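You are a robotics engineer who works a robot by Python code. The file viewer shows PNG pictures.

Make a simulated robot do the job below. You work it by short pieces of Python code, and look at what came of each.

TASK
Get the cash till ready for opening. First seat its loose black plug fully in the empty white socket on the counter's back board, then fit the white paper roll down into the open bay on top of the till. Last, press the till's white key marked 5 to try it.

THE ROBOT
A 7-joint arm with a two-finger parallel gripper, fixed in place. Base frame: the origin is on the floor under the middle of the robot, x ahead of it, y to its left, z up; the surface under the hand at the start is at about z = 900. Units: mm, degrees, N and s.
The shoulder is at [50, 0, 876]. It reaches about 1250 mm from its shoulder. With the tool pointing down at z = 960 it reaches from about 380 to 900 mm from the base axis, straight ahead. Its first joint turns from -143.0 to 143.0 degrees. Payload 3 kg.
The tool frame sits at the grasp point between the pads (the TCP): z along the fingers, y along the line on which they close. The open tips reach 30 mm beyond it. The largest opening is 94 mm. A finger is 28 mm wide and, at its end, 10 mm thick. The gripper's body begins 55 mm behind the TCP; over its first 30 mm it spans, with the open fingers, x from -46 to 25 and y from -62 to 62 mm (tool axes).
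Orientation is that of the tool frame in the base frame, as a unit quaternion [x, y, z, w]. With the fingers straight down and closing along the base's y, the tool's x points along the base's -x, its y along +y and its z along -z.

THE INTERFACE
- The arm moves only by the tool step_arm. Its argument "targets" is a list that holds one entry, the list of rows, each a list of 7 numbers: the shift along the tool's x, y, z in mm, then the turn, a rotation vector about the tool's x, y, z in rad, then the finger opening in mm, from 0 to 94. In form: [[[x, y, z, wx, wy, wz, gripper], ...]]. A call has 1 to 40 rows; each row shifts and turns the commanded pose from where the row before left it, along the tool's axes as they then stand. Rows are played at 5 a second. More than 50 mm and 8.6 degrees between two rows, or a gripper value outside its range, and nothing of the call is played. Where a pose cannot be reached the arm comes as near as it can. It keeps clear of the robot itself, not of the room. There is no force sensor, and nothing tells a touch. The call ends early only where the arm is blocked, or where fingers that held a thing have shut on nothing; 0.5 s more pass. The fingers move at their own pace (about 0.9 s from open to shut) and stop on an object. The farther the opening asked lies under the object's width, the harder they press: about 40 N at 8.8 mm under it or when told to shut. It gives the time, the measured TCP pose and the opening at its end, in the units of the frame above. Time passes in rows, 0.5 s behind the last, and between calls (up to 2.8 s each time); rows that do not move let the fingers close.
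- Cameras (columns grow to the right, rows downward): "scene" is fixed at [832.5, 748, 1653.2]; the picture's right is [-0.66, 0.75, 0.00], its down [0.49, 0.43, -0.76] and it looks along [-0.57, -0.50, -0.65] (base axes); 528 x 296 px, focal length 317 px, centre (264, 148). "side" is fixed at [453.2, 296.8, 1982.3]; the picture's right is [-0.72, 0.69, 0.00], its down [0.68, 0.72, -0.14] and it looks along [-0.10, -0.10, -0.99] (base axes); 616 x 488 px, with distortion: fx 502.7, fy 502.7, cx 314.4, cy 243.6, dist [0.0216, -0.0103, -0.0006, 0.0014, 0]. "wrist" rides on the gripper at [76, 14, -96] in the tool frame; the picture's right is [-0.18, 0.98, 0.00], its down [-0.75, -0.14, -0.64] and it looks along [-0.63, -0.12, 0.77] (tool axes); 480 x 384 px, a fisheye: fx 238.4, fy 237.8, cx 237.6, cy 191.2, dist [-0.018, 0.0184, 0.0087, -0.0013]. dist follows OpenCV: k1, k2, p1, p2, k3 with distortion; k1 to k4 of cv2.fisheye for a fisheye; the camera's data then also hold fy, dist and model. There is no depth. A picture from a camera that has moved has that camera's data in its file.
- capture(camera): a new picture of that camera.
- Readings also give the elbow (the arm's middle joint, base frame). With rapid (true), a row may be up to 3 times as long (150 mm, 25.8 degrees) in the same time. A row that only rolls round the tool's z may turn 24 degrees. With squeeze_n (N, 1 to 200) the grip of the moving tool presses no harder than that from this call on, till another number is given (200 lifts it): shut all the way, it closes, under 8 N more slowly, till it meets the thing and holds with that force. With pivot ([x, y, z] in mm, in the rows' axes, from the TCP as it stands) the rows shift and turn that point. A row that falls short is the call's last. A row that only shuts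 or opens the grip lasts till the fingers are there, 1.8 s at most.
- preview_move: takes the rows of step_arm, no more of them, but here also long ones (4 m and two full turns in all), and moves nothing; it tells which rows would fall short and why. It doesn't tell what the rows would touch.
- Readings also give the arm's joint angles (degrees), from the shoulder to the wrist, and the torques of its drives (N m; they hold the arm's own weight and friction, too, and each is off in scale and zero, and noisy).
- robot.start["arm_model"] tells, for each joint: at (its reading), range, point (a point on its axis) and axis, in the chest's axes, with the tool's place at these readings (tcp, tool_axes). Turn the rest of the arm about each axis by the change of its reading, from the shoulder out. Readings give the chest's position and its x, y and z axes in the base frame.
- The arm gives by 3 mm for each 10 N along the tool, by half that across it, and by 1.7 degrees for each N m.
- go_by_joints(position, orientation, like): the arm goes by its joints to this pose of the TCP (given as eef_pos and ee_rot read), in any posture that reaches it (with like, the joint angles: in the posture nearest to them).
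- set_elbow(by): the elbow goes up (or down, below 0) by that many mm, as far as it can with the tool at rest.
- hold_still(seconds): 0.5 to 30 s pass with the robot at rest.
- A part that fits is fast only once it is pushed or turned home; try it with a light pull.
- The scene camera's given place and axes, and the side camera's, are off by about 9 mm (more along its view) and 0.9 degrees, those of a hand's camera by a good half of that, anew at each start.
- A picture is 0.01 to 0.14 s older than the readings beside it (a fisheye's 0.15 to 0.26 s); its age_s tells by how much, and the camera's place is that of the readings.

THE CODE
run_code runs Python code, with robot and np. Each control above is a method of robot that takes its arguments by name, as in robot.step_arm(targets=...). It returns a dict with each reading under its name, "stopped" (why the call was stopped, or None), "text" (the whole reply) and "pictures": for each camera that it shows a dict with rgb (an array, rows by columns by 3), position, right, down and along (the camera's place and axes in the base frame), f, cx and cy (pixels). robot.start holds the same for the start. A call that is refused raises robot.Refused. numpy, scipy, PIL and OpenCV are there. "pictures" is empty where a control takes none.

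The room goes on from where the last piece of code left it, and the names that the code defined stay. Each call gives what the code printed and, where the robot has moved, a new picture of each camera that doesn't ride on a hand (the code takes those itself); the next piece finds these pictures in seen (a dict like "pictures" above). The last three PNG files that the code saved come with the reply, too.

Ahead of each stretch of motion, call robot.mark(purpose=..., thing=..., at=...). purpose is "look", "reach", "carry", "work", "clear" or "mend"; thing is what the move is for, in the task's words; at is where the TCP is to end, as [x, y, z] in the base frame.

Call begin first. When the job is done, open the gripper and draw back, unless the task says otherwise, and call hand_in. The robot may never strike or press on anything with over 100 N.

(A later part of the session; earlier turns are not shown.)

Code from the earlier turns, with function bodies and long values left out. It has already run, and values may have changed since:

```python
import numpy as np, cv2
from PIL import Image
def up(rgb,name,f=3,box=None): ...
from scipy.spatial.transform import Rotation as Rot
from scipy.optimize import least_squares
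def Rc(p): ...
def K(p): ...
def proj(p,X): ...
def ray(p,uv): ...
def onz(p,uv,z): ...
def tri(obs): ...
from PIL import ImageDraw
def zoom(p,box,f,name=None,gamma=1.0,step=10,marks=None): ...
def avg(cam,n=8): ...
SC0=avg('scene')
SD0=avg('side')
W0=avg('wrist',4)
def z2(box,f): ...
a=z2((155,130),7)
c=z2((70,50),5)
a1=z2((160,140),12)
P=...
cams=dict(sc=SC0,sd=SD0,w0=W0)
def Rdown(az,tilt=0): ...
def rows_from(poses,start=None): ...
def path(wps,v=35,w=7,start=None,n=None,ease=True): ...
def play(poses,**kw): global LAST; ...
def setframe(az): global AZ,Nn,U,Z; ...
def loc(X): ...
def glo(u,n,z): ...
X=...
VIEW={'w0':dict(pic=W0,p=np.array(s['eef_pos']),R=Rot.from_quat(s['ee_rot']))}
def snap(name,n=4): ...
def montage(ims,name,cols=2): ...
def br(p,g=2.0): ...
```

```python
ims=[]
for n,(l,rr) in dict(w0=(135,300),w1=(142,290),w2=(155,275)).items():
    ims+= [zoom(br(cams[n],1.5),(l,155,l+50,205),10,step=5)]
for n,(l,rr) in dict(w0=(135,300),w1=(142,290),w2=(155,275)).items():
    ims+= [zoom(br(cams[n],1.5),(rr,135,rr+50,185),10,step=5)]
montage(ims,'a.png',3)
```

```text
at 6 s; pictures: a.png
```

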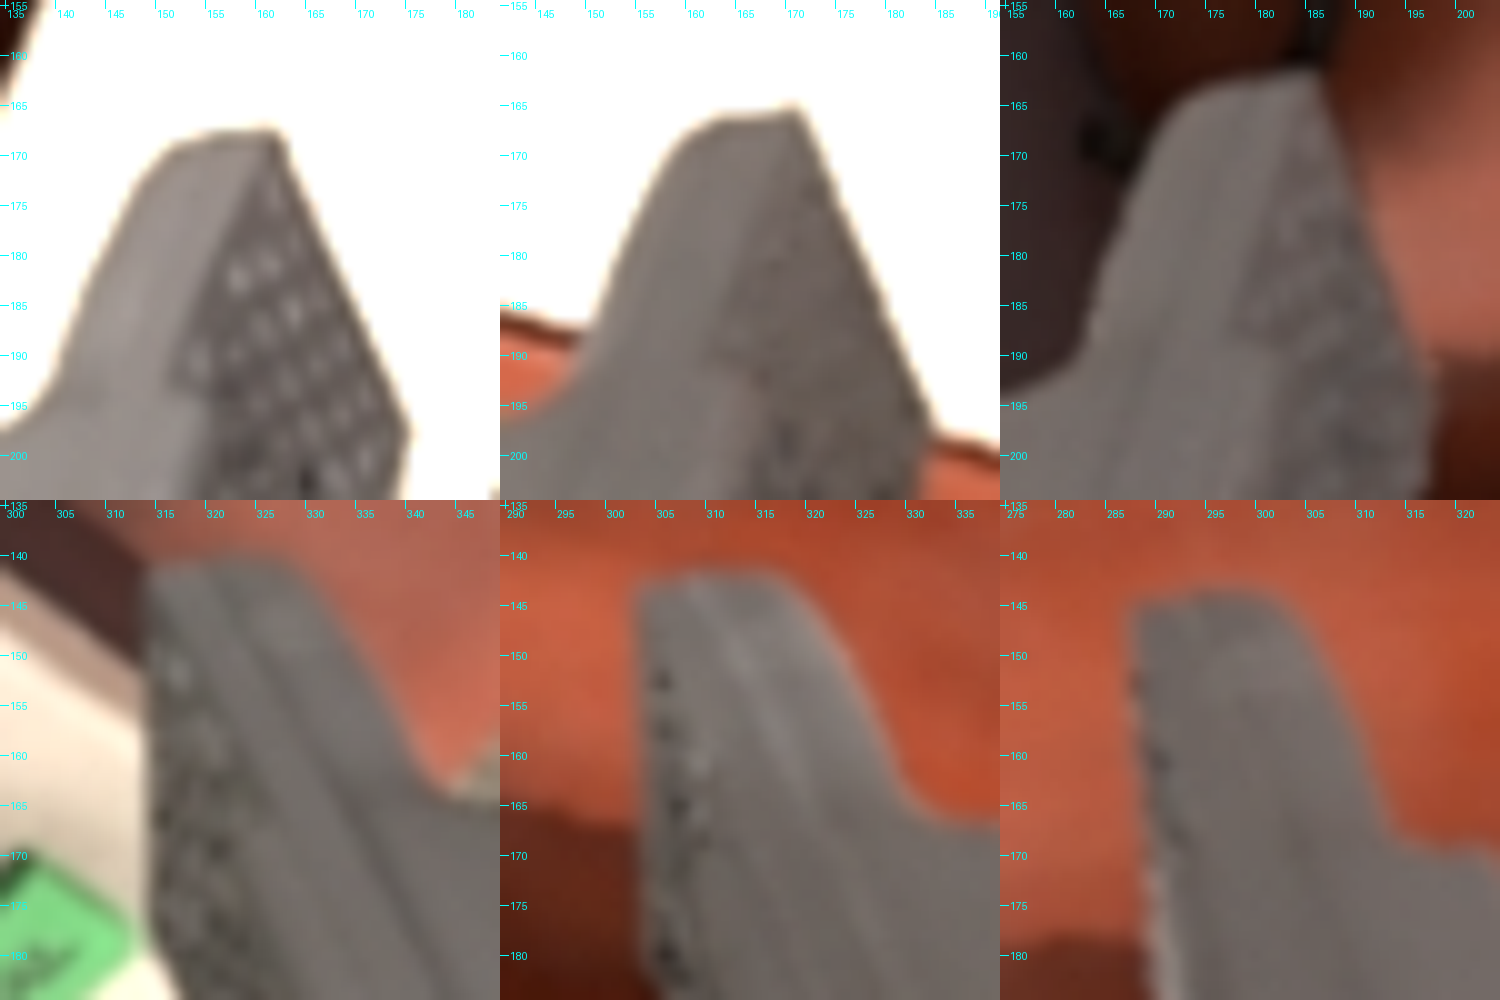

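```python
def zo(box,f,ox=0,oy=0): return lambda x,y:(box[0]+(x-ox)/f-.5,box[1]+(y-oy)/f-.5)
def add(k,**o): P.setdefault(k,{}).update(o)
q1=zo((10,25),6); q2=zo((320,0),8); q3=zo((345,110),8,800); q4=zo((0,115),8,0,960); q5=zo((350,25),8,800,960); q6=zo((215,195),14); q7=zo((240,70),9)
s1=zo((85,195),12); s2=zo((130,280),9,720); s3=zo((185,410),12,0,720); s4=zo((272,150),12,720,720)
add('bayFR',w1=q1(1008,74)); add('bayFL',w1=q1(1440,201),w2=q4(134,1146))
add('bayBR',w1=q1(922,406),w2=q4(120,1766),sc=a1(1201,468)); add('bayBL',w1=q1(1318,521),w2=q4(493,1714),sc=a1(852,483))
add('bayFLb',w2=q4(340,995),sc=a1(856,804))
add('dTL',w1=q1(607,404),sc=s4(803,950)); add('dBL',w1=q1(692,350),sc=s4(799,1063)); add('dTR',w1=q1(66,301),sc=s4(1409,918)); add('dBR',w1=q1(183,258),sc=s4(1387,1028))
add('coinA',w1=q2(561,97),sd=s3(419,1032),w0=c(735,1023)); add('coinB',w1=q2(718,146),sd=s3(179,1122),w0=c(725,1057))
add('plF',w1=q3(1184,55),w2=q5(1085,1038),sc=s1(387,580),sd=s2(1066,648)); add('plB',w1=q3(921,458),w2=q5(1019,1850),sc=s1(536,128),sd=s2(1095,90))
add('holeL',w1=q7(410,1169),w2=q6(785,673)); add('holeR',w1=q7(325,1145),w2=q6(560,695))
add('sockBL',w1=q7(513,1077),w2=q6(1085,281)); add('sockBR',w1=q7(160,970),w2=q6(195,385))
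add('sockTL',w1=q7(590,1357)); add('sockTR',w1=q7(180,1255))
add('rollR',w1=q2(110,171),sc=a(249,962))
SIG={k:0.4 for k in P}
for k in ('towFR','towBR','towBL','towFL','tillFL','tillFR','roll','plug'): SIG[k]=1.2
for k in ('holeL','holeR'): SIG[k]=0.25
for k in ('sockTL','sockTR','sockBL','sockBR'): SIG[k]=0.6
# finger tip corners in wrist pictures: (sx,sy,opening,uv)
FO=[(1,-1,94,zo((135,155),10)(281,126)),(-1,-1,94,zo((135,155),10)(414,430)),(1,1,94,zo((300,135),10,0,500)(143,565)),
    (1,-1,80,zo((142,155),10,500)(801,104)),(-1,-1,80,zo((142,155),10,500)(936,425)),(1,1,80,zo((290,135),10,500,500)(630,580)),
    (1,-1,61.7,zo((155,155),10,1000)(1317,66)),(-1,-1,61.7,zo((155,155),10,1000)(1440,392)),(1,1,61.7,zo((275,135),10,1000,500)(1124,602))]
# finger ends in the scene camera: view, tool point (sx, y), uv
FS=[('w0',-1,-52,zo((330,55),9)(106,440)),('w0',-1,52,zo((330,55),9)(485,595)),('w1',1,45,zo((180,85),9,720)(965,655)),('w2',1,35.8,zo((135,125),9,0,720)(254,1326)),('w2',1,-35.8,zo((135,125),9,0,720)(519,1304))]
M0=np.array([76.3,14.8,-97.3]); MR0=Rot.from_matrix(np.array([[-0.1836,0.983,-0.001],[-0.753,-0.1413,-0.6427],[-0.6319,-0.1172,0.7662]]).T)
def mkcam(base,pos,R):
    m=R.as_matrix(); q=dict(base); q.update(position=np.array(pos),right=m[:,0],down=m[:,1],along=m[:,2]); return q
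def toolpose(n):
    v=VIEW[n]; p=v['pic']; R2=Rot.from_matrix(Rc(p).T)*MR0.inv(); Rm=Rot.concatenate([v['R'],R2]).mean()
    return (v['p']+p['position']-Rm.apply(M0))/2,Rm
def BA(verbose=True):
    global C,X,MOUNT,TP,XF
    vn=[n for n in VIEW if any(n in o for o in P.values())]; ks=[k for k in P if len(P[k])>=2]
    T0={n:toolpose(n) for n in vn}; F0={n:Rot.from_matrix(Rc(cams[n]).T) for n in('sc','sd')}
    nv=len(vn); off=20+6*nv
    def unpack(x):
        C={}; TP={}
        for i,n in enumerate(('sc','sd')): C[n]=mkcam(cams[n],cams[n]['position']+x[6*i:6*i+3],Rot.from_rotvec(np.radians(x[6*i+3:6*i+6]))*F0[n])
        m=M0+x[12:15]; mr=Rot.from_rotvec(np.radians(x[15:18]))*MR0
        C['tool']=mkcam(W0,m,mr)
        for i,n in enumerate(vn):
            e=x[20+6*i:26+6*i]; p=T0[n][0]+e[:3]; R=Rot.from_rotvec(np.radians(e[3:]))*T0[n][1]; TP[n]=(p,R)
            C[n]=mkcam(cams[n],p+R.apply(m),R*mr)
        return C,TP,(m,mr),x[off:].reshape(-1,3)
    idx={n:[i for i,k in enumerate(ks) if n in P[k]] for n in ['sc','sd']+vn}
    uvs={n:np.array([P[ks[i]][n] for i in idx[n]]) for n in idx}; sg={n:np.array([SIG.get(ks[i],.4) for i in idx[n]])[:,None] for n in idx}
    def res(x,show=False):
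        C,TP,M,XX=unpack(x); r=[x[0:3]/7,x[3:6]/.6,x[6:9]/7,x[9:12]/.6,x[12:15]/3.5,x[15:18]/.35,[x[18]/2,x[19]/.7]]
        for i in range(nv): r+=[x[20+6*i:23+6*i]/.6,x[23+6*i:26+6*i]/.12]
        for n in idx:
            e=(proj(C[n],XX[idx[n]])-uvs[n]); r.append((e/sg[n]).ravel())
            if show: print(n,'rms',np.sqrt((e**2).mean()).round(2),[(ks[i],ee.round(1).tolist()) for i,ee in zip(idx[n],e) if abs(ee).max()>1])
        e=proj(C['tool'],[[sx*(12+x[18]),sy*g/2,30+x[19]] for sx,sy,g,uv in FO])-np.array([f[3] for f in FO]); r.append(e.ravel()/.7)
        if show: print('fing',e.round(1).tolist())
        e=proj(C['sc'],[TP[n][0]+TP[n][1].apply([sx*(12+x[18]),y,30+x[19]]) for n,sx,y,uv in FS])-np.array([f[3] for f in FS]); r.append(e.ravel()/.7)
        if show: print('fs',e.round(1).tolist())
        D=dict(zip(ks,XX))
        for grp in (('k5','k10','kred'),('k25','k50','kgrn'),('dTL','dTR'),('dBL','dBR'),('holeL','holeR'),('sockBL','sockBR'),('plF','plB'),('coinA','coinB'),('bayFR','bayFL','bayBR','bayBL')):
            zz=np.array([D[k][2] for k in grp]); r.append((zz-zz.mean())/.2)
        return np.concatenate(r)
    x0=np.r_[np.zeros(off),np.concatenate([tri([(cams[n],uv) for n,uv in P[k].items()])[0] for k in ks])]
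    sol=least_squares(res,x0,loss='soft_l1',f_scale=2,x_scale='jac',max_nfev=40); x=sol.x
    C,TP,MOUNT,XX=unpack(x); X=dict(zip(ks,XX)); XF=(12+x[18],30+x[19])
    sd=np.sqrt(np.diag(np.linalg.inv(sol.jac.T@sol.jac)))
    if verbose:
        res(x,True); print('sc',x[:6],'sd',x[6:12]); print('mount',x[12:18],'+-',sd[12:18],'finger',XF); print(x[20:off].reshape(-1,6))
        for i,k in enumerate(ks): print(k,loc(X[k]),sd[off+3*i:off+3*i+3])
BA()
```

```text
sc rms 0.28 [('towBR', [-0.5, -1.5])]
sd rms 0.31 [('towBR', [-0.6, 1.3])]
w0 rms 0.45 [('sockBR', [0.1, -1.3])]
w1 rms 0.22 []
w2 rms 0.13 []
fing [[-0.2, -0.8], [0.4, -0.0], [0.0, 0.2], [0.7, -0.6], [0.5, -1.0], [-0.1, 0.2], [-0.3, 0.5], [-0.3, 0.4], [0.4, 0.1]]
fs [[-0.3, -0.4], [-0.5, -0.4], [1.3, -1.0], [0.5, -0.2], [-0.5, 0.2]]
sc [ -8.46  -3.92 -14.12  -0.01   0.46  -0.72] sd [-2.86  1.36 -5.54  0.12  0.4  -0.27]
mount [5.92 0.28 5.39 0.1  0.63 0.41] +- [0.5  0.39 0.86 0.12 0.13 0.15] finger (np.float64(13.245993360619666), np.float64(29.67189519037174))
[[ 0.22 -0.19  0.1  -0.06 -0.03 -0.12]
 [-0.32  0.12  1.08  0.09  0.03  0.88]
 [ 0.17  0.09 -1.05 -0.04 -0.02 -0.13]]
k5 [  26.34  659.18 1031.36] [0.9  0.75 1.26]
k10 [  66.54  659.79 1031.37] [0.92 0.75 1.26]
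k25 [  25.65  704.74 1032.1 ] [0.96 0.79 1.3 ]
k50 [  66.17  704.63 1032.05] [0.99 0.79 1.3 ]
kred [ 131.6   659.91 1031.33] [0.97 0.78 1.26]
kgrn [ 131.22  704.45 1032.03] [1.05 0.83 1.3 ]
tillFL [-132.46  759.05 1017.4 ] [1.79 1.74 3.21]
tillFR [ 184.77  758.3  1016.77] [2.39 1.99 4.6 ]
towFR [ 174.04  537.78 1098.44] [1.46 1.28 2.74]
towBR [ 173.34  448.31 1100.48] [1.4  1.45 3.16]
towBL [-120.02  445.35 1094.6 ] [1.71 1.96 2.84]
towFL [-121.01  537.55 1094.07] [1.94 2.05 4.65]
bayFR [ -25.33  602.11 1045.97] [0.68 0.61 1.16]
bayFL [-100.93  601.57 1046.07] [0.59 0.58 1.15]
holeL [-251.83  393.16  977.13] [0.85 0.93 1.45]
holeR [-232.76  393.38  977.07] [0.84 0.88 1.45]
sockTL [-284.34  392.16 1018.74] [1.06 1.52 1.96]
sockTR [-200.59  390.37 1016.69] [1.11 1.58 2.41]
sockBL [-283.81  393.86  936.59] [1.07 1.35 1.81]
sockBR [-200.68  394.19  936.62] [1.09 1.08 1.8 ]
plug [-222.83  526.21  933.8 ] [2.13 2.64 6.18]
roll [-235.21  698.15  918.5 ] [1.98 2.33 5.59]
bayBR [ -25.62  538.67 1046.  ] [0.74 0.6  1.16]
bayBL [-100.9   538.39 1046.12] [0.65 0.56 1.16]
bayFLb [-101.59  601.51 1017.62] [0.95 0.81 1.42]
dTL [  22.2   538.65 1078.85] [1.11 0.67 1.7 ]
dBL [  22.25  538.78 1044.19] [1.15 0.71 1.91]
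dTR [ 151.64  539.27 1078.85] [1.63 0.9  1.69]
dBR [ 151.12  538.86 1044.19] [1.7  0.96 1.91]
coinA [-294.54  772.38  900.63] [1.73 1.18 2.59]
coinB [-334.67  787.23  900.63] [1.9  1.27 2.59]
plF [-409.13  606.07  900.64] [1.15 1.26 2.  ]
plB [-408.81  476.76  900.6 ] [1.05 1.52 2.  ]
rollR [-206.27  698.3   917.33] [0.98 1.06 2.17]
at 6 s; pictures: none, as the robot has not moved
```

```python
from scipy.ndimage import map_coordinates
from scipy.spatial import ConvexHull
def fib(n):
    i=np.arange(n)+.5; ph=np.arccos(1-2*i/n); th=np.pi*(1+5**.5)*i; return np.c_[np.cos(th)*np.sin(ph),np.sin(th)*np.sin(ph),np.cos(ph)]
SPH=fib(400)
# plug frame: x toward the lead, y across (U), z out of its back
def plugR(yaw,tilt,roll=0): return Rot.from_euler('ZYX',[AZ+yaw,tilt,roll],degrees=True)
def boxpts(L,W,T,r):
    cs=np.array([[a*(L/2-r),b*(W/2-r),c*(T/2-r)] for a in(-1,1) for b in(-1,1) for c in(-1,1)])
    return (cs[:,None]+r*SPH[None]).reshape(-1,3)
def outline(p,cen,rmax,n=72):
    rgb=p['rgb']; ch=rgb[...,0]-0.5*(rgb[...,1]+rgb[...,2])*1.15; out=[]
    for t in np.linspace(0,2*np.pi,n,endpoint=False):
        rr=np.arange(0,rmax,.1); uv=np.array(cen)+rr[:,None]*[np.cos(t),np.sin(t)]
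        v=map_coordinates(ch,[uv[:,1],uv[:,0]],order=1); i0=np.argmax(v>12)
        if i0==0 or i0+25>=len(v): continue
        hi=v[i0+25]; lo=v[max(i0-25,0)]; j=max(i0-25,0)+np.argmax(v[max(i0-25,0):]>(hi+lo)/2); out.append((*uv[j],t))
    return np.array(out)
OL={'sc':outline(SC0,(189.5,208),16),'sd':outline(SD0,(256.5,313),18),'w1':outline(cams['w1'],(298,119),20),'w2':outline(cams['w2'],(225.5,125),30)}
lead={'sc':88,'sd':84,'w1':292,'w2':258}
for n in OL:
    d=(np.degrees(OL[n][:,2])-lead[n]+180)%360-180; OL[n]=OL[n][abs(d)>27,:2]
def sdist(uv,pts):
    h=ConvexHull(uv); return (pts@h.equations[:,:2].T+h.equations[:,2]).max(1)
def pres(x):
    Q=plugR(x[3],x[4],x[5]).apply(boxpts(*x[6:10]))+glo(*x[:3])
    return np.concatenate([sdist(proj(C[n],Q)+x[10+2*i:12+2*i],OL[n])-x[18] for i,n in enumerate(OL)]+[x[10:18]*1.5,[x[18]*3,x[5]]])
sol=least_squares(pres,np.r_[-223,523,922,3,22,0,38,33,20,3,np.zeros(9)],loss='soft_l1',f_scale=.4,diff_step=None)
print(sol.x,np.sqrt((sol.fun**2).mean())); print(.3*np.sqrt(np.diag(np.linalg.inv(sol.jac.T@sol.jac))))
PX=sol.x
def hull(n,x):
    uv=proj(C[n],plugR(x[3],x[4],x[5]).apply(boxpts(*x[6:10]))+glo(*x[:3])); return uv[ConvexHull(uv).vertices]
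bx={'sc':((174,192,206,224),22),'sd':((240,298,272,330),22),'w1':((276,96,320,140),16),'w2':((194,90,258,154),11)}
def poly(im,box,f,uv,col=(255,255,0),close=True):
    d=ImageDraw.Draw(im); q=[((u-box[0]+.5)*f,(v-box[1]+.5)*f) for u,v in uv]; d.line(q+q[:1] if close else q,fill=col); return im
montage([poly(zoom(br(cams[n]),*bx[n],step=5,marks=OL[n]),*bx[n],hull(n,PX)) for n in OL],'a.png')
```

```text
[-222.07  525.32  929.67    3.64   18.14    0.83   38.61   34.56   22.91    7.38   -0.06    0.46   -0.23    0.15   -0.14    0.01   -0.04    0.1
   -0.26] 0.2140498426267369
[0.18 0.31 0.72 0.32 1.24 0.83 0.33 0.31 0.97 0.32 0.09 0.14 0.11 0.16 0.18 0.12 0.19 0.19 0.08]
at 6 s; pictures: a.png
```

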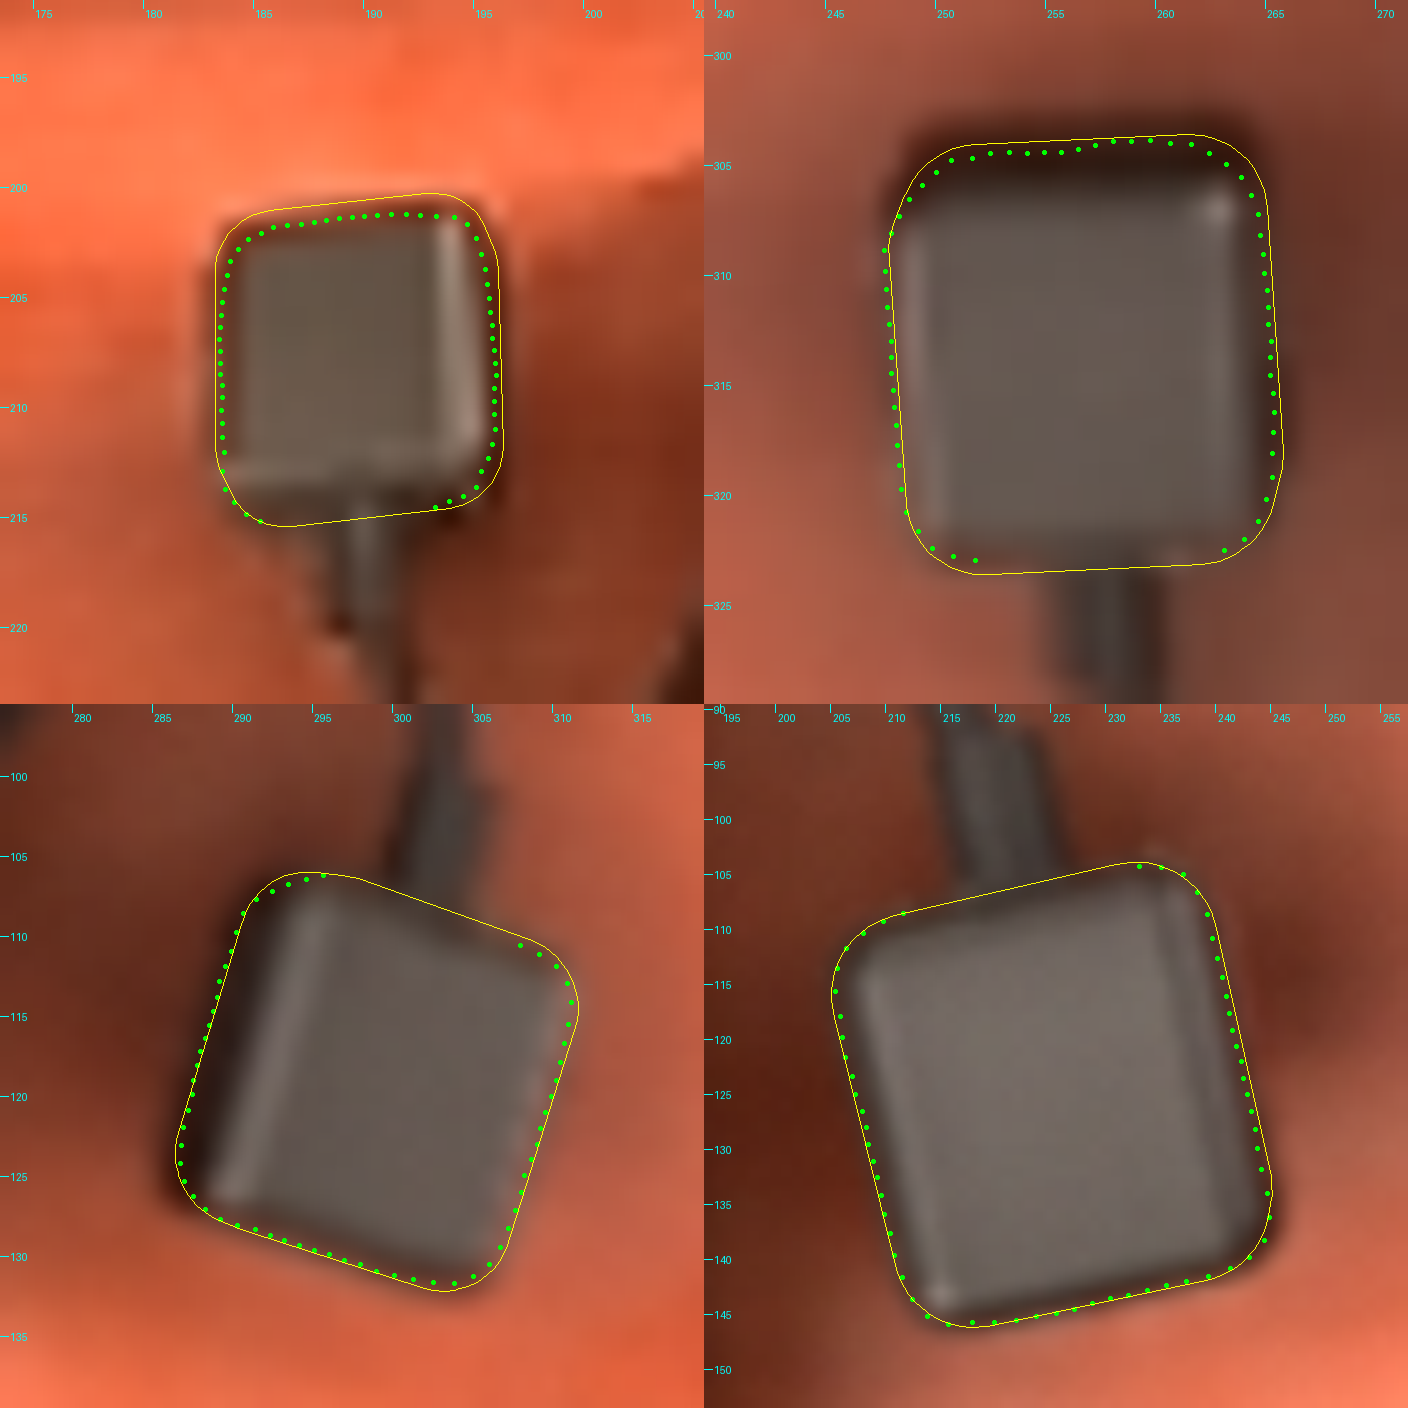

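```python
def enh(p,box,f,marks=None,ch=None,lo=1,hi=99):
    g=p['rgb']@np.array([.3,.59,.11]) if ch is None else p['rgb'][...,ch]
    sub=g[box[1]:box[3],box[0]:box[2]]; l,h=np.percentile(sub,[lo,hi]); g=np.clip((g-l)/(h-l),0,1)*255
    return zoom(np.dstack([g]*3),box,f,step=5,marks=marks)
pins=plugR(*PX[3:6]).apply([[0,9.5,-30],[0,-9.5,-30]])+glo(*PX[:3])
montage([enh(cams['w1'],(276,96,320,140),16,marks=proj(C['w1'],pins)),enh(SD0,(240,298,272,330),22,marks=proj(C['sd'],pins))],'a.png')
for al in (40,50,55,60,65,70):
    R=Rdown(45.3,-al); zt=R.apply([0,0,1]); 
    wp=[(glo(-242,450,977)-20*zt,R,30),(glo(-242,404,977)-20*zt,R,30)]
    print(al,loc(zt),robot.preview_move(targets=[rows_from(wp)])['text'])
```

```text
40 [-0.   -0.64 -0.77] every row is in reach
50 [-0.   -0.77 -0.64] every row is in reach
55 [ 0.   -0.82 -0.57] every row is in reach
60 [ 0.   -0.87 -0.5 ] would fall short: row 1 (row 1: joint 6 at its end (1 is at the shoulder); short by 8.0 mm and 5.0 degrees; another posture of the arm reaches the last pose)
65 [ 0.   -0.91 -0.42] would fall short: row 1, 2 (row 1: joint 6 at its end (1 is at the shoulder); short by 18.0 mm and 11.0 degrees; no clear posture reaches the last pose from here; it does with the tool turned by [11.0, -4.0, -10.0] degrees about the base axes)
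70 [-0.   -0.94 -0.34] would fall short: row 1, 2 (row 1: joint 6 at its end (1 is at the shoulder); short by 26.0 mm and 18.0 degrees; no clear posture reaches the last pose from here; it does with the tool turned by [10.0, -5.0, -10.0] degrees about the base axes)
at 6 s; pictures: scene, side, a.png
```

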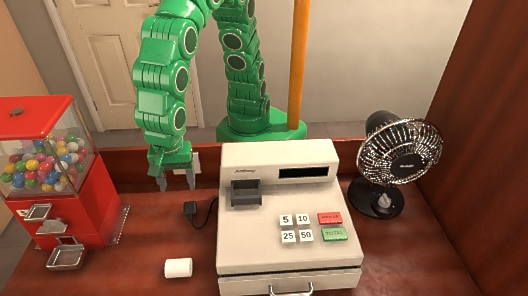

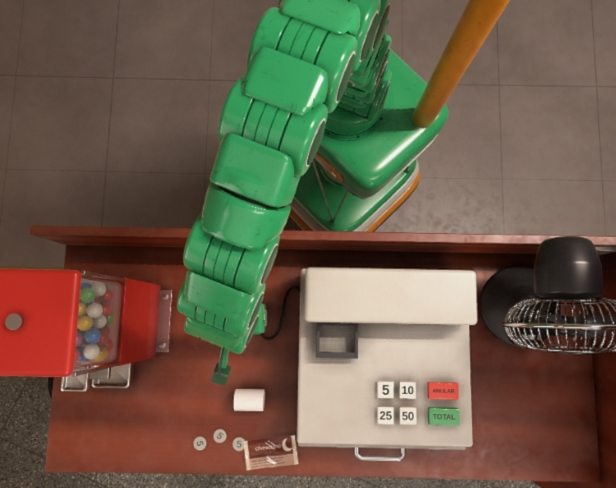

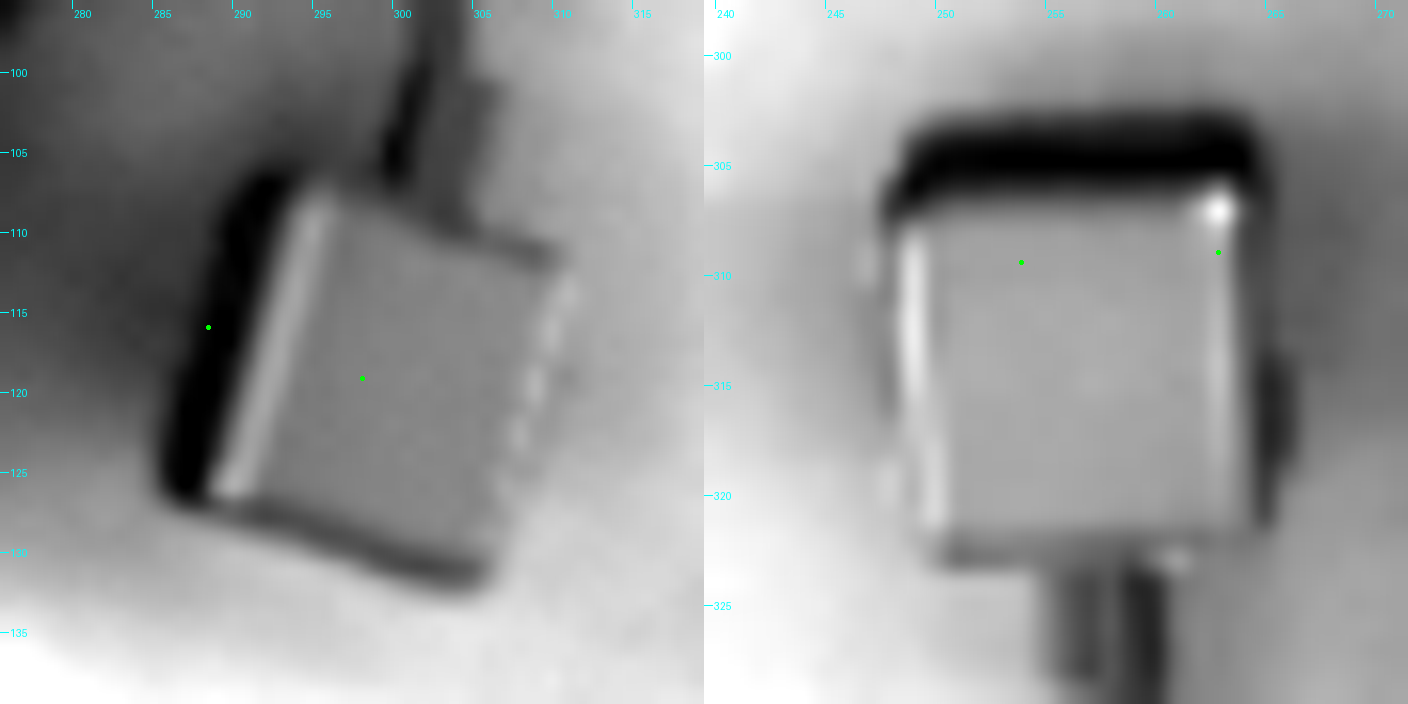

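```python
for sc_,sd_ in (((72,96),(79,271)),((45,134),(71,375)),((100,154),(126,278)),((80,198),(119,362))):
    Xx,e=tri([(C['sc'],sc_),(C['sd'],sd_)]); print(loc(Xx),e)
def onplane(p,uv,p0,nrm):
    d=ray(p,uv); o=np.array(p['position']); return o+d*((p0-o)@nrm)/(d@nrm)
print('board foot',loc(onz(C['w2'],(220,208),898)),loc(onz(C['w2'],(290,201),898)),loc(onz(C['w2'],(420,181),898)))
print('board top',loc(onplane(C['sc'],(185,147.5),385*Nn,Nn)))
print(loc(Rdown(45.3,20).apply([0,0,1])))
R=Rdown(48,10); T=glo(-328,505,990); cam=mkcam(W0,T+R.apply(MOUNT[0]),R*MOUNT[1]); C['t']=cam
print(hull('t',PX).min(0),hull('t',PX).max(0),proj(cam,pins),sdist(hull('t',PX),proj(cam,pins)),proj(cam,X['holeL']))
print(robot.preview_move(targets=[rows_from([(T,R,60)])])['text'])
```

```text
[-436.32  469.96 1268.96] [array([-0.3, -0. ]), array([ 0.5, -0.1])]
[-433.14  611.08 1272.41] [array([-1.1, -0.1]), array([ 1.3, -0.4])]
[-433.91  466.64 1094.28] [array([-0.5, -0. ]), array([ 0.7, -0.1])]
[-436.81  610.1  1089.47] [array([-1.2,  0. ]), array([ 1.4, -0.4])]
board foot [-185.28  385.22  898.  ] [-287.67  381.88  898.  ] [-518.1   384.59  898.  ]
board top [-234.49  385.   1034.42]
[ 0.    0.34 -0.94]
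[ 89.66 129.48] [135.24 180.94] [[121.65 155.46]
 [137.9  150.97]] [-11.53   5.28] [[174.72 304.17]]
every row is in reach
at 6 s; pictures: scene, side
```

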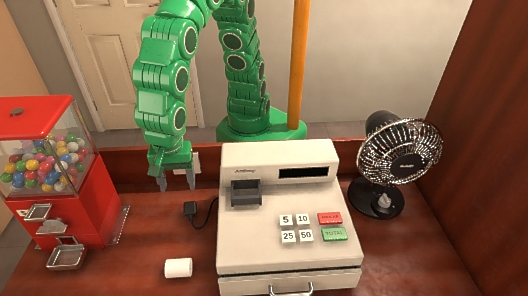

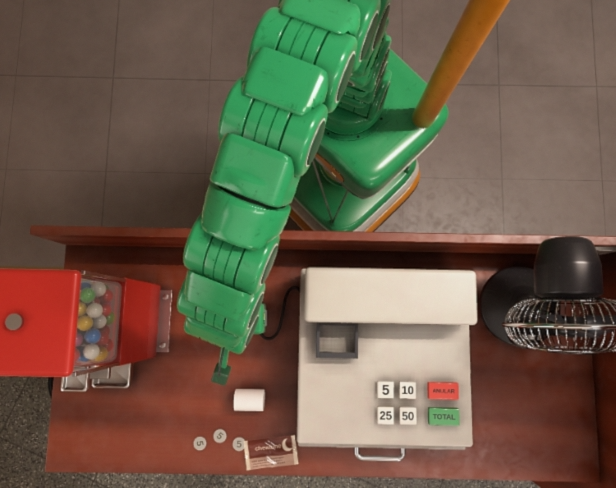

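```python
robot.mark(purpose='look',thing='black plug',at=[float(x) for x in T])
r=play(path([(T,R,60)],v=30,w=6))
p=snap('w3',8); zoom(p,(0,0,480,384),3,'a.png',0.8,step=20)
zoom(br(p),(70,100,170,200),13,'b.png',step=5)
```

```text
time: 7.5
eef_pos: [589.6, 126.7, 991.9]
ee_rot: [0.911, 0.404, 0.08, -0.034]
opening: 61.3
joint angles: [-14.2, 6.4, 5.6, 27.2, -6.8, 14.7, 146.4]
joint torques: [-0.32, -18.36, -2.59, -4.82, 0.44, 0.08, 0.1]
elbow: [379.1, 30.8, 1412.7]
joints allow a turn about the tool's z of: [60.0, -350.0]
chest position: [-0.3, 0.7, 960.5]
chest axes: [[1.0, 0.0, -0.0001], [0.0, 1.0, 0.0], [0.0001, 0.0, 1.0]]
stopped None | meas-cmd [ 1.24 -1.54  1.9 ] [-0.13 -0.09 -0.18]
at 7 s; pictures: scene, side, a.png, b.png
```

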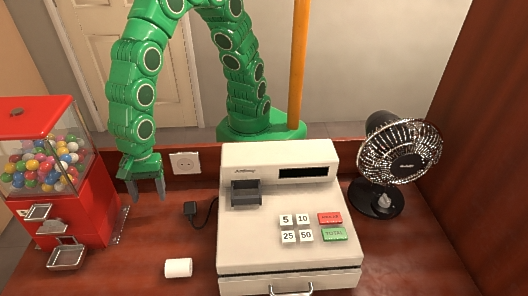

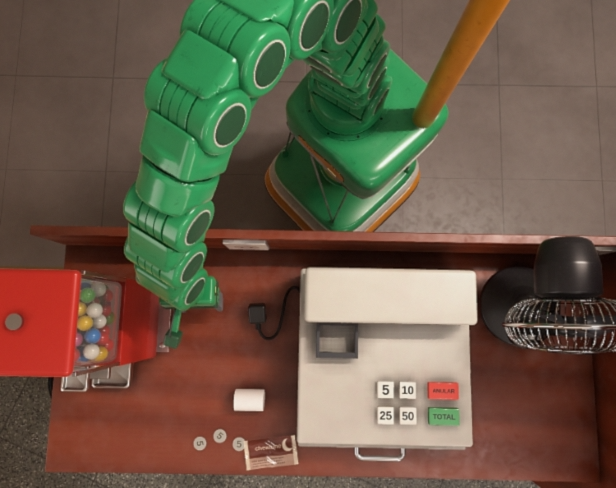

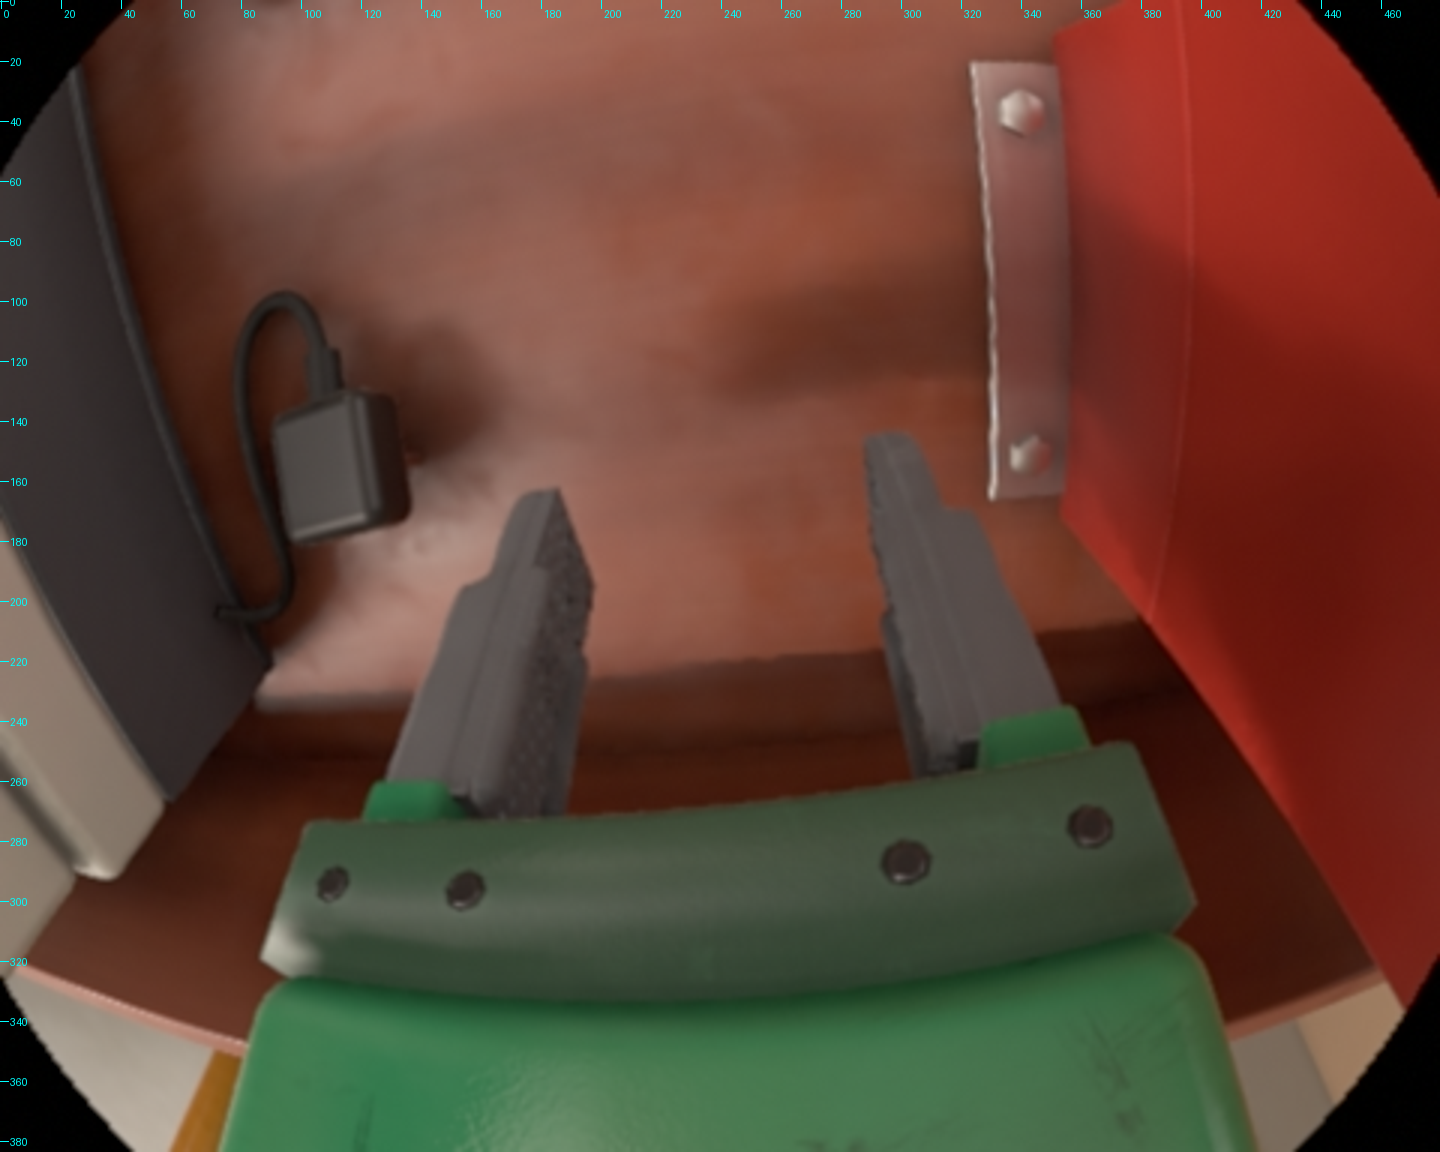

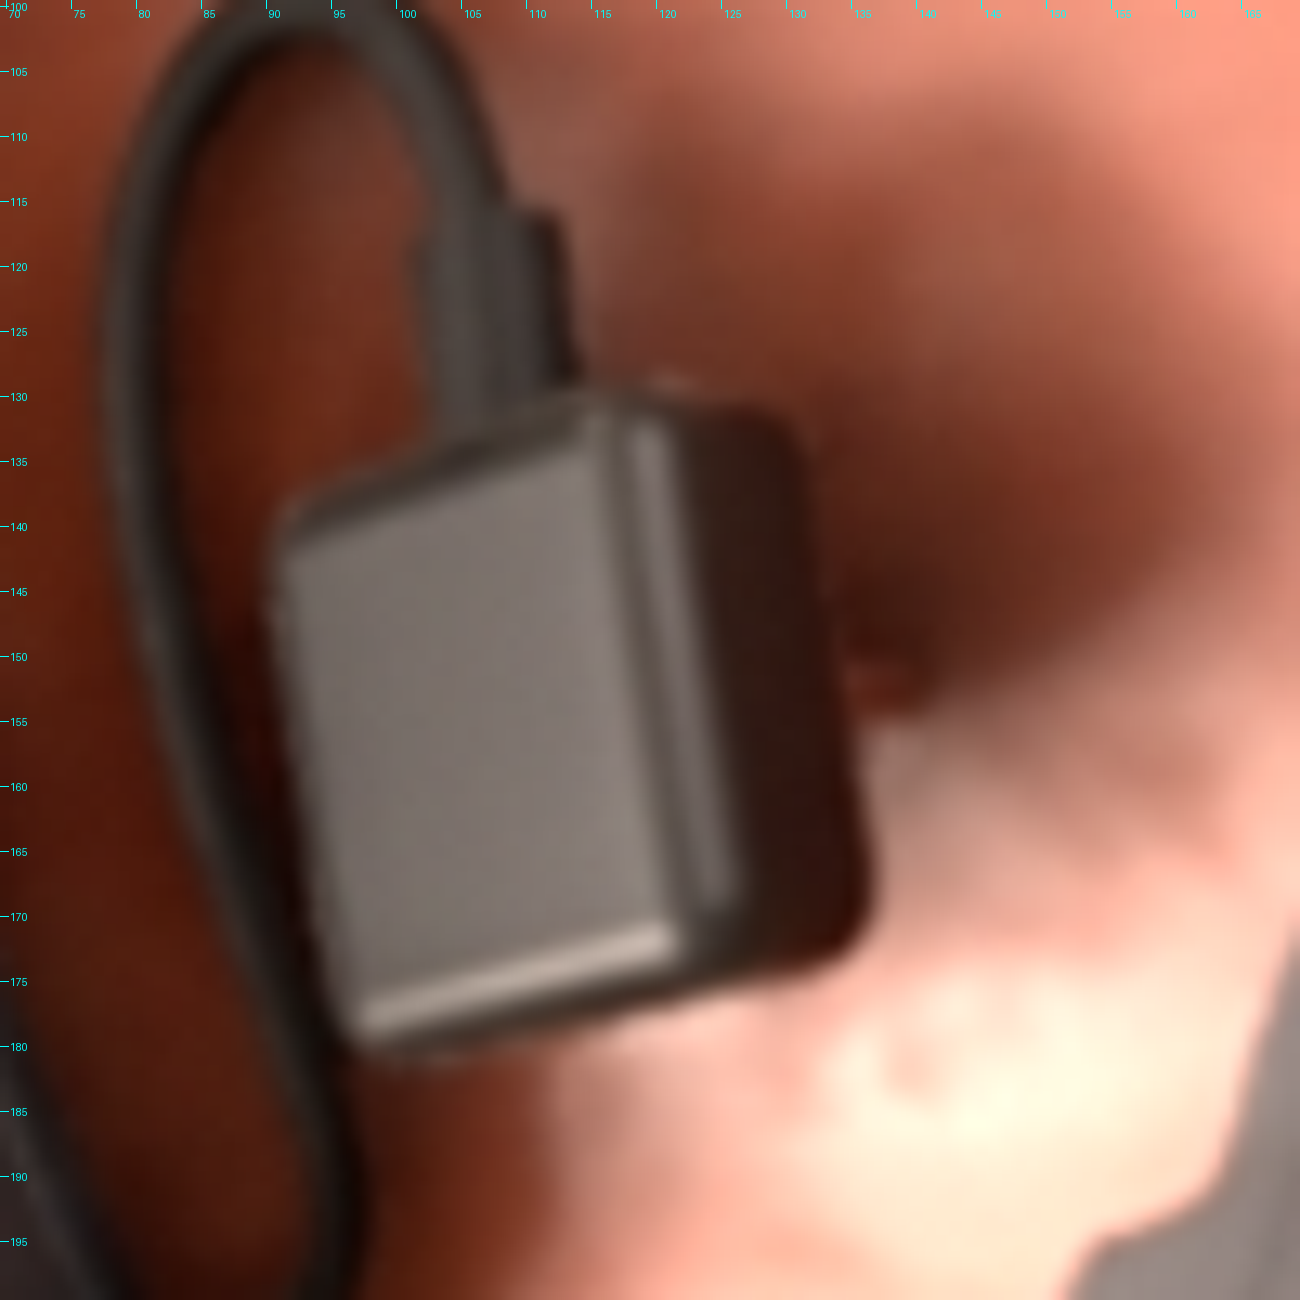

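```python
montage([zoom(p,(310,10,360,60),14,step=5),zoom(p,(315,130,365,180),14,step=5),zoom(br(p,3.5),(124,138,152,166),25,step=5),enh(dict(rgb=p['rgb']/(p['rgb'].sum(2,keepdims=True)+1)),(124,138,152,166),25,ch=0)],'a.png')
montage([zoom(VIEW['w3']['sc'],(105,140,185,220),9,gamma=.8),zoom(VIEW['w3']['sd'],(155,275,235,355),9,gamma=.8)],'b.png')
v=VIEW['w3']; print(v['R'].inv().apply(p['position']-v['p']),v['cR'].inv().apply(p['position']-v['cp']))
```

```text
[ 76.29  14.21 -96.11] [ 76.33  16.06 -98.04]
at 7 s; pictures: a.png, b.png
```

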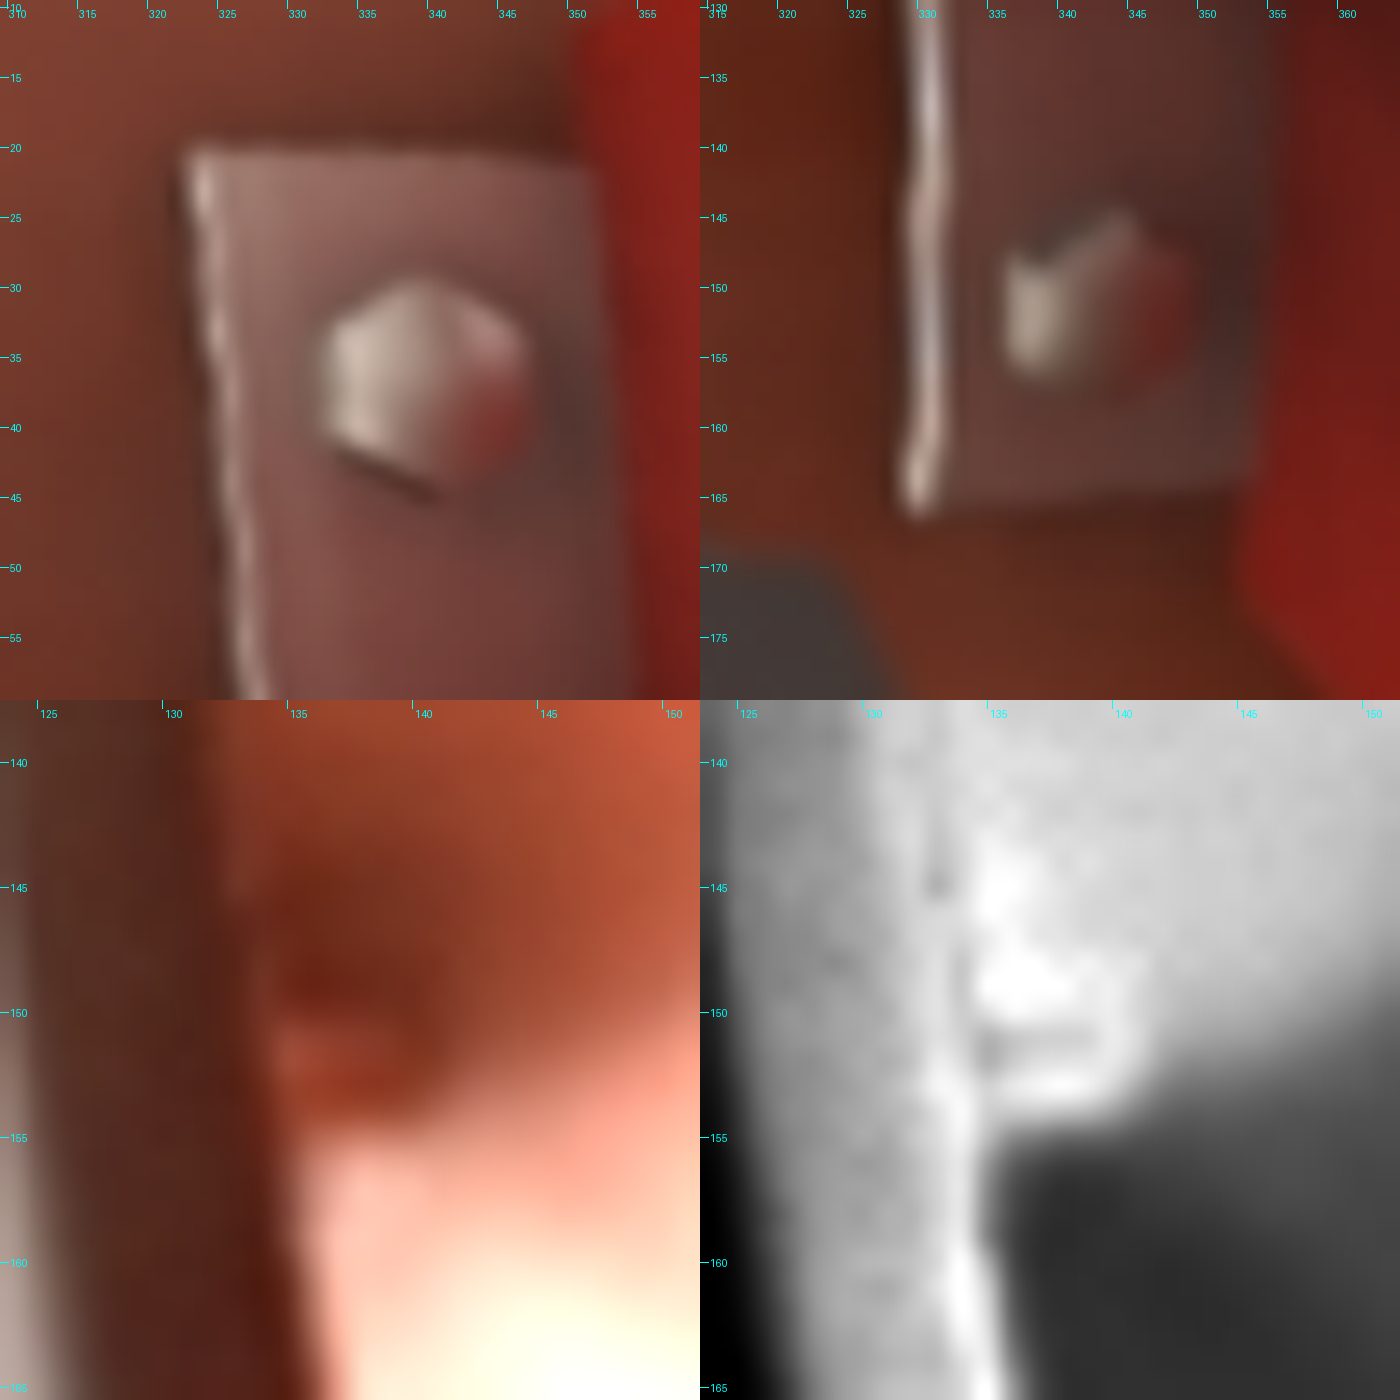

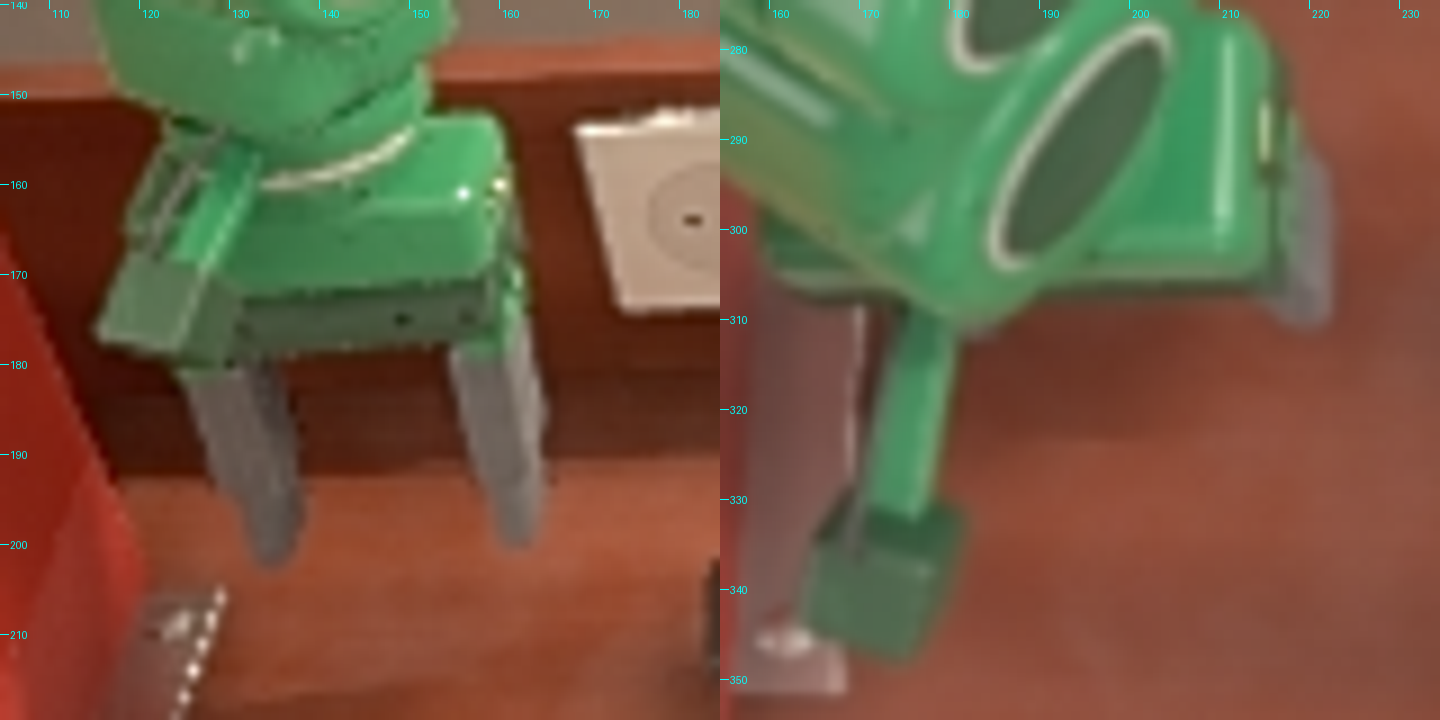

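```python
add('plF',w3=zo((310,10),14)(198,150)); add('plB',w3=zo((315,130),14,700)(917,515))
FS+= [('w3',1,35.8,zo((105,140),9)(272,567)),('w3',1,-35.8,zo((105,140),9)(519,549))]
M0=np.array([76.3,14.2,-96.1])
BA()
t3=zo((70,100),13); t2=zo((194,90),11,704,704); t1=zo((276,96),16,0,704); ts=zo((174,192),22); td=zo((240,298),22,704)
OL['w3']=np.array([t3(*q) for q in [(268,600),(280,700),(300,850),(320,975),(345,1045),(385,1065),(480,1055),(600,1025),(700,1000),(790,983),(840,965),(870,925),(876,880),(862,780),(848,680),(830,570),(815,480),(795,425),(760,405),(700,398),(640,390),(580,392),(520,412),(400,458),(320,488),(280,520)]])
OL['w2']=np.array([t2(*q) for q in [(836,990),(850,1060),(872,1160),(897,1270),(915,1318),(950,1331),(1030,1320),(1130,1301),(1220,1282),(1265,1262),(1283,1215),(1268,1140),(1245,1040),(1218,930),(1195,880),(1150,864),(1090,876),(920,916),(870,928),(843,952)]])
OL['w1']=np.array([t1(*q) for q in [(225,915),(195,1030),(160,1170),(175,1212),(280,1247),(400,1285),(470,1296),(500,1260),(535,1140),(575,1010),(565,965),(500,940),(350,882),(290,868),(250,880)]])
OL['sc']=np.array([ts(*q) for q in [(225,222),(300,212),(400,203),(480,202),(505,270),(508,400),(505,500),(470,525),(260,535),(215,490),(212,400),(214,280)]])
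OL['sd']=np.array([td(*q) for q in [(915,130),(1000,120),(1120,112),(1230,113),(1262,160),(1275,300),(1283,480),(1255,550),(1200,558),(1000,572),(930,565),(903,500),(890,350),(885,220)]])
def pres(x):
    Q=plugR(x[3],x[4],x[5]).apply(boxpts(*x[6:10]))+glo(*x[:3])
    pin=plugR(x[3],x[4],x[5]).apply([x[21],-9.5,-x[22]+2.2])+glo(*x[:3])
    return np.concatenate([(sdist(proj(C[n],Q)+x[10+2*i:12+2*i],OL[n])-x[20])*(1 if n[0]=='w' else .6) for i,n in enumerate(OL)]+[x[10:20]*.5,[x[20]*3,x[5]],proj(C['w3'],pin)[0]+x[18:20]-[139.3,152.2]])
sol=least_squares(pres,np.r_[PX[:10],np.zeros(11),0,30],loss='soft_l1',f_scale=.4)
print(sol.x,np.sqrt((sol.fun**2).mean())); print(.3*np.sqrt(np.diag(np.linalg.inv(sol.jac.T@sol.jac))))
PX=sol.x; print('pin tip',loc(plugR(*PX[3:6]).apply([PX[21],-9.5,-PX[22]])+glo(*PX[:3])))
bx['w3']=((82,122,146,186),11)
montage([poly(zoom(br(cams[n]),*bx[n],step=5,marks=OL[n]),*bx[n],hull(n,PX)+PX[10+2*i:12+2*i]) for i,n in enumerate(OL) if i>0],'a.png')
```

```text
sc rms 0.28 [('towBR', [-0.6, -1.4])]
sd rms 0.3 [('towBR', [-0.5, 1.3])]
w0 rms 0.45 [('sockBR', [0.1, -1.2])]
w1 rms 0.22 []
w2 rms 0.14 []
w3 rms 0.14 []
fing [[-0.2, -0.9], [0.4, -0.1], [0.0, 0.2], [0.8, -0.7], [0.5, -1.0], [-0.1, 0.2], [-0.3, 0.5], [-0.3, 0.4], [0.4, 0.1]]
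fs [[-0.2, -0.4], [-0.5, -0.4], [1.3, -0.9], [0.5, -0.2], [-0.5, 0.2], [0.2, 0.0], [-0.3, -0.3]]
sc [ -8.08  -3.78 -13.46  -0.02   0.46  -0.73] sd [-2.44  0.77 -4.99  0.16  0.41 -0.26]
mount [6.   0.85 4.17 0.1  0.6  0.4 ] +- [0.49 0.38 0.85 0.12 0.13 0.14] finger (np.float64(13.261438466429919), np.float64(29.65323646122665))
[[ 0.28 -0.32  0.11 -0.08 -0.04 -0.13]
 [-0.33  0.22  1.2   0.11  0.02  0.89]
 [ 0.21  0.32 -0.9  -0.02 -0.04 -0.14]
 [-0.09 -0.2  -0.13 -0.02  0.02  0.01]]
k5 [  26.19  659.43 1032.04] [0.88 0.72 1.21]
k10 [  66.4   660.04 1032.04] [0.91 0.73 1.21]
k25 [  25.5   705.   1032.79] [0.94 0.75 1.25]
k50 [  66.04  704.89 1032.74] [0.96 0.76 1.25]
kred [ 131.48  660.15 1032.  ] [0.95 0.77 1.22]
kgrn [ 131.11  704.7  1032.71] [1.02 0.81 1.25]
tillFL [-132.6   759.33 1018.25] [1.76 1.69 3.16]
tillFR [ 184.67  758.55 1017.42] [2.37 1.98 4.59]
towFR [ 173.94  537.98 1098.98] [1.45 1.28 2.73]
towBR [ 173.22  448.46 1100.96] [1.4  1.45 3.14]
towBL [-120.22  445.59 1095.36] [1.69 1.94 2.82]
towFL [-121.2   537.81 1094.88] [1.93 2.04 4.63]
bayFR [ -25.51  602.36 1046.77] [0.66 0.59 1.09]
bayFL [-101.09  601.82 1046.87] [0.57 0.53 1.07]
holeL [-251.98  393.58  978.09] [0.7  0.78 1.3 ]
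holeR [-232.92  393.8   978.02] [0.7  0.75 1.3 ]
sockTL [-284.46  392.53 1019.66] [0.94 1.42 1.88]
sockTR [-200.75  390.78 1017.65] [1.03 1.51 2.33]
sockBL [-283.93  394.28  937.56] [0.94 1.22 1.66]
sockBR [-200.86  394.58  937.59] [0.98 0.99 1.66]
plug [-222.91  526.58  934.83] [2.09 2.59 6.13]
roll [-235.28  698.47  919.51] [1.92 2.26 5.54]
bayBR [ -25.81  538.92 1046.8 ] [0.72 0.58 1.09]
bayBL [-101.08  538.65 1046.92] [0.62 0.53 1.08]
bayFLb [-101.74  601.75 1018.41] [0.93 0.77 1.36]
dTL [  22.07  538.8  1079.47] [1.11 0.67 1.68]
dBL [  22.11  538.94 1044.81] [1.15 0.71 1.89]
dTR [ 151.56  539.4  1079.47] [1.61 0.9  1.68]
dBR [ 151.03  539.   1044.81] [1.68 0.95 1.89]
coinA [-294.49  772.59  901.81] [1.56 0.99 2.42]
coinB [-334.59  787.44  901.81] [1.71 1.07 2.41]
plF [-409.01  606.53  902.15] [0.84 0.83 1.55]
plB [-408.35  477.36  902.13] [0.74 1.05 1.56]
rollR [-206.42  698.57  918.22] [0.89 0.95 2.07]
[-222.68  523.92  927.78    3.51   22.59   -0.01   38.39   34.19   24.88    4.84    0.08    0.21   -0.      0.19   -0.19   -0.16   -0.09    0.18
    0.07    0.09   -0.02    1.36   33.33] 0.15425789786998995
[0.43 0.45 0.91 0.36 0.73 0.29 0.32 0.37 0.59 0.38 0.26 0.26 0.28 0.27 0.37 0.26 0.4  0.37 0.54 0.42 0.08 0.48 0.72]
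pin tip [-232.87  512.98  896.48]
at 7 s; pictures: a.png
```

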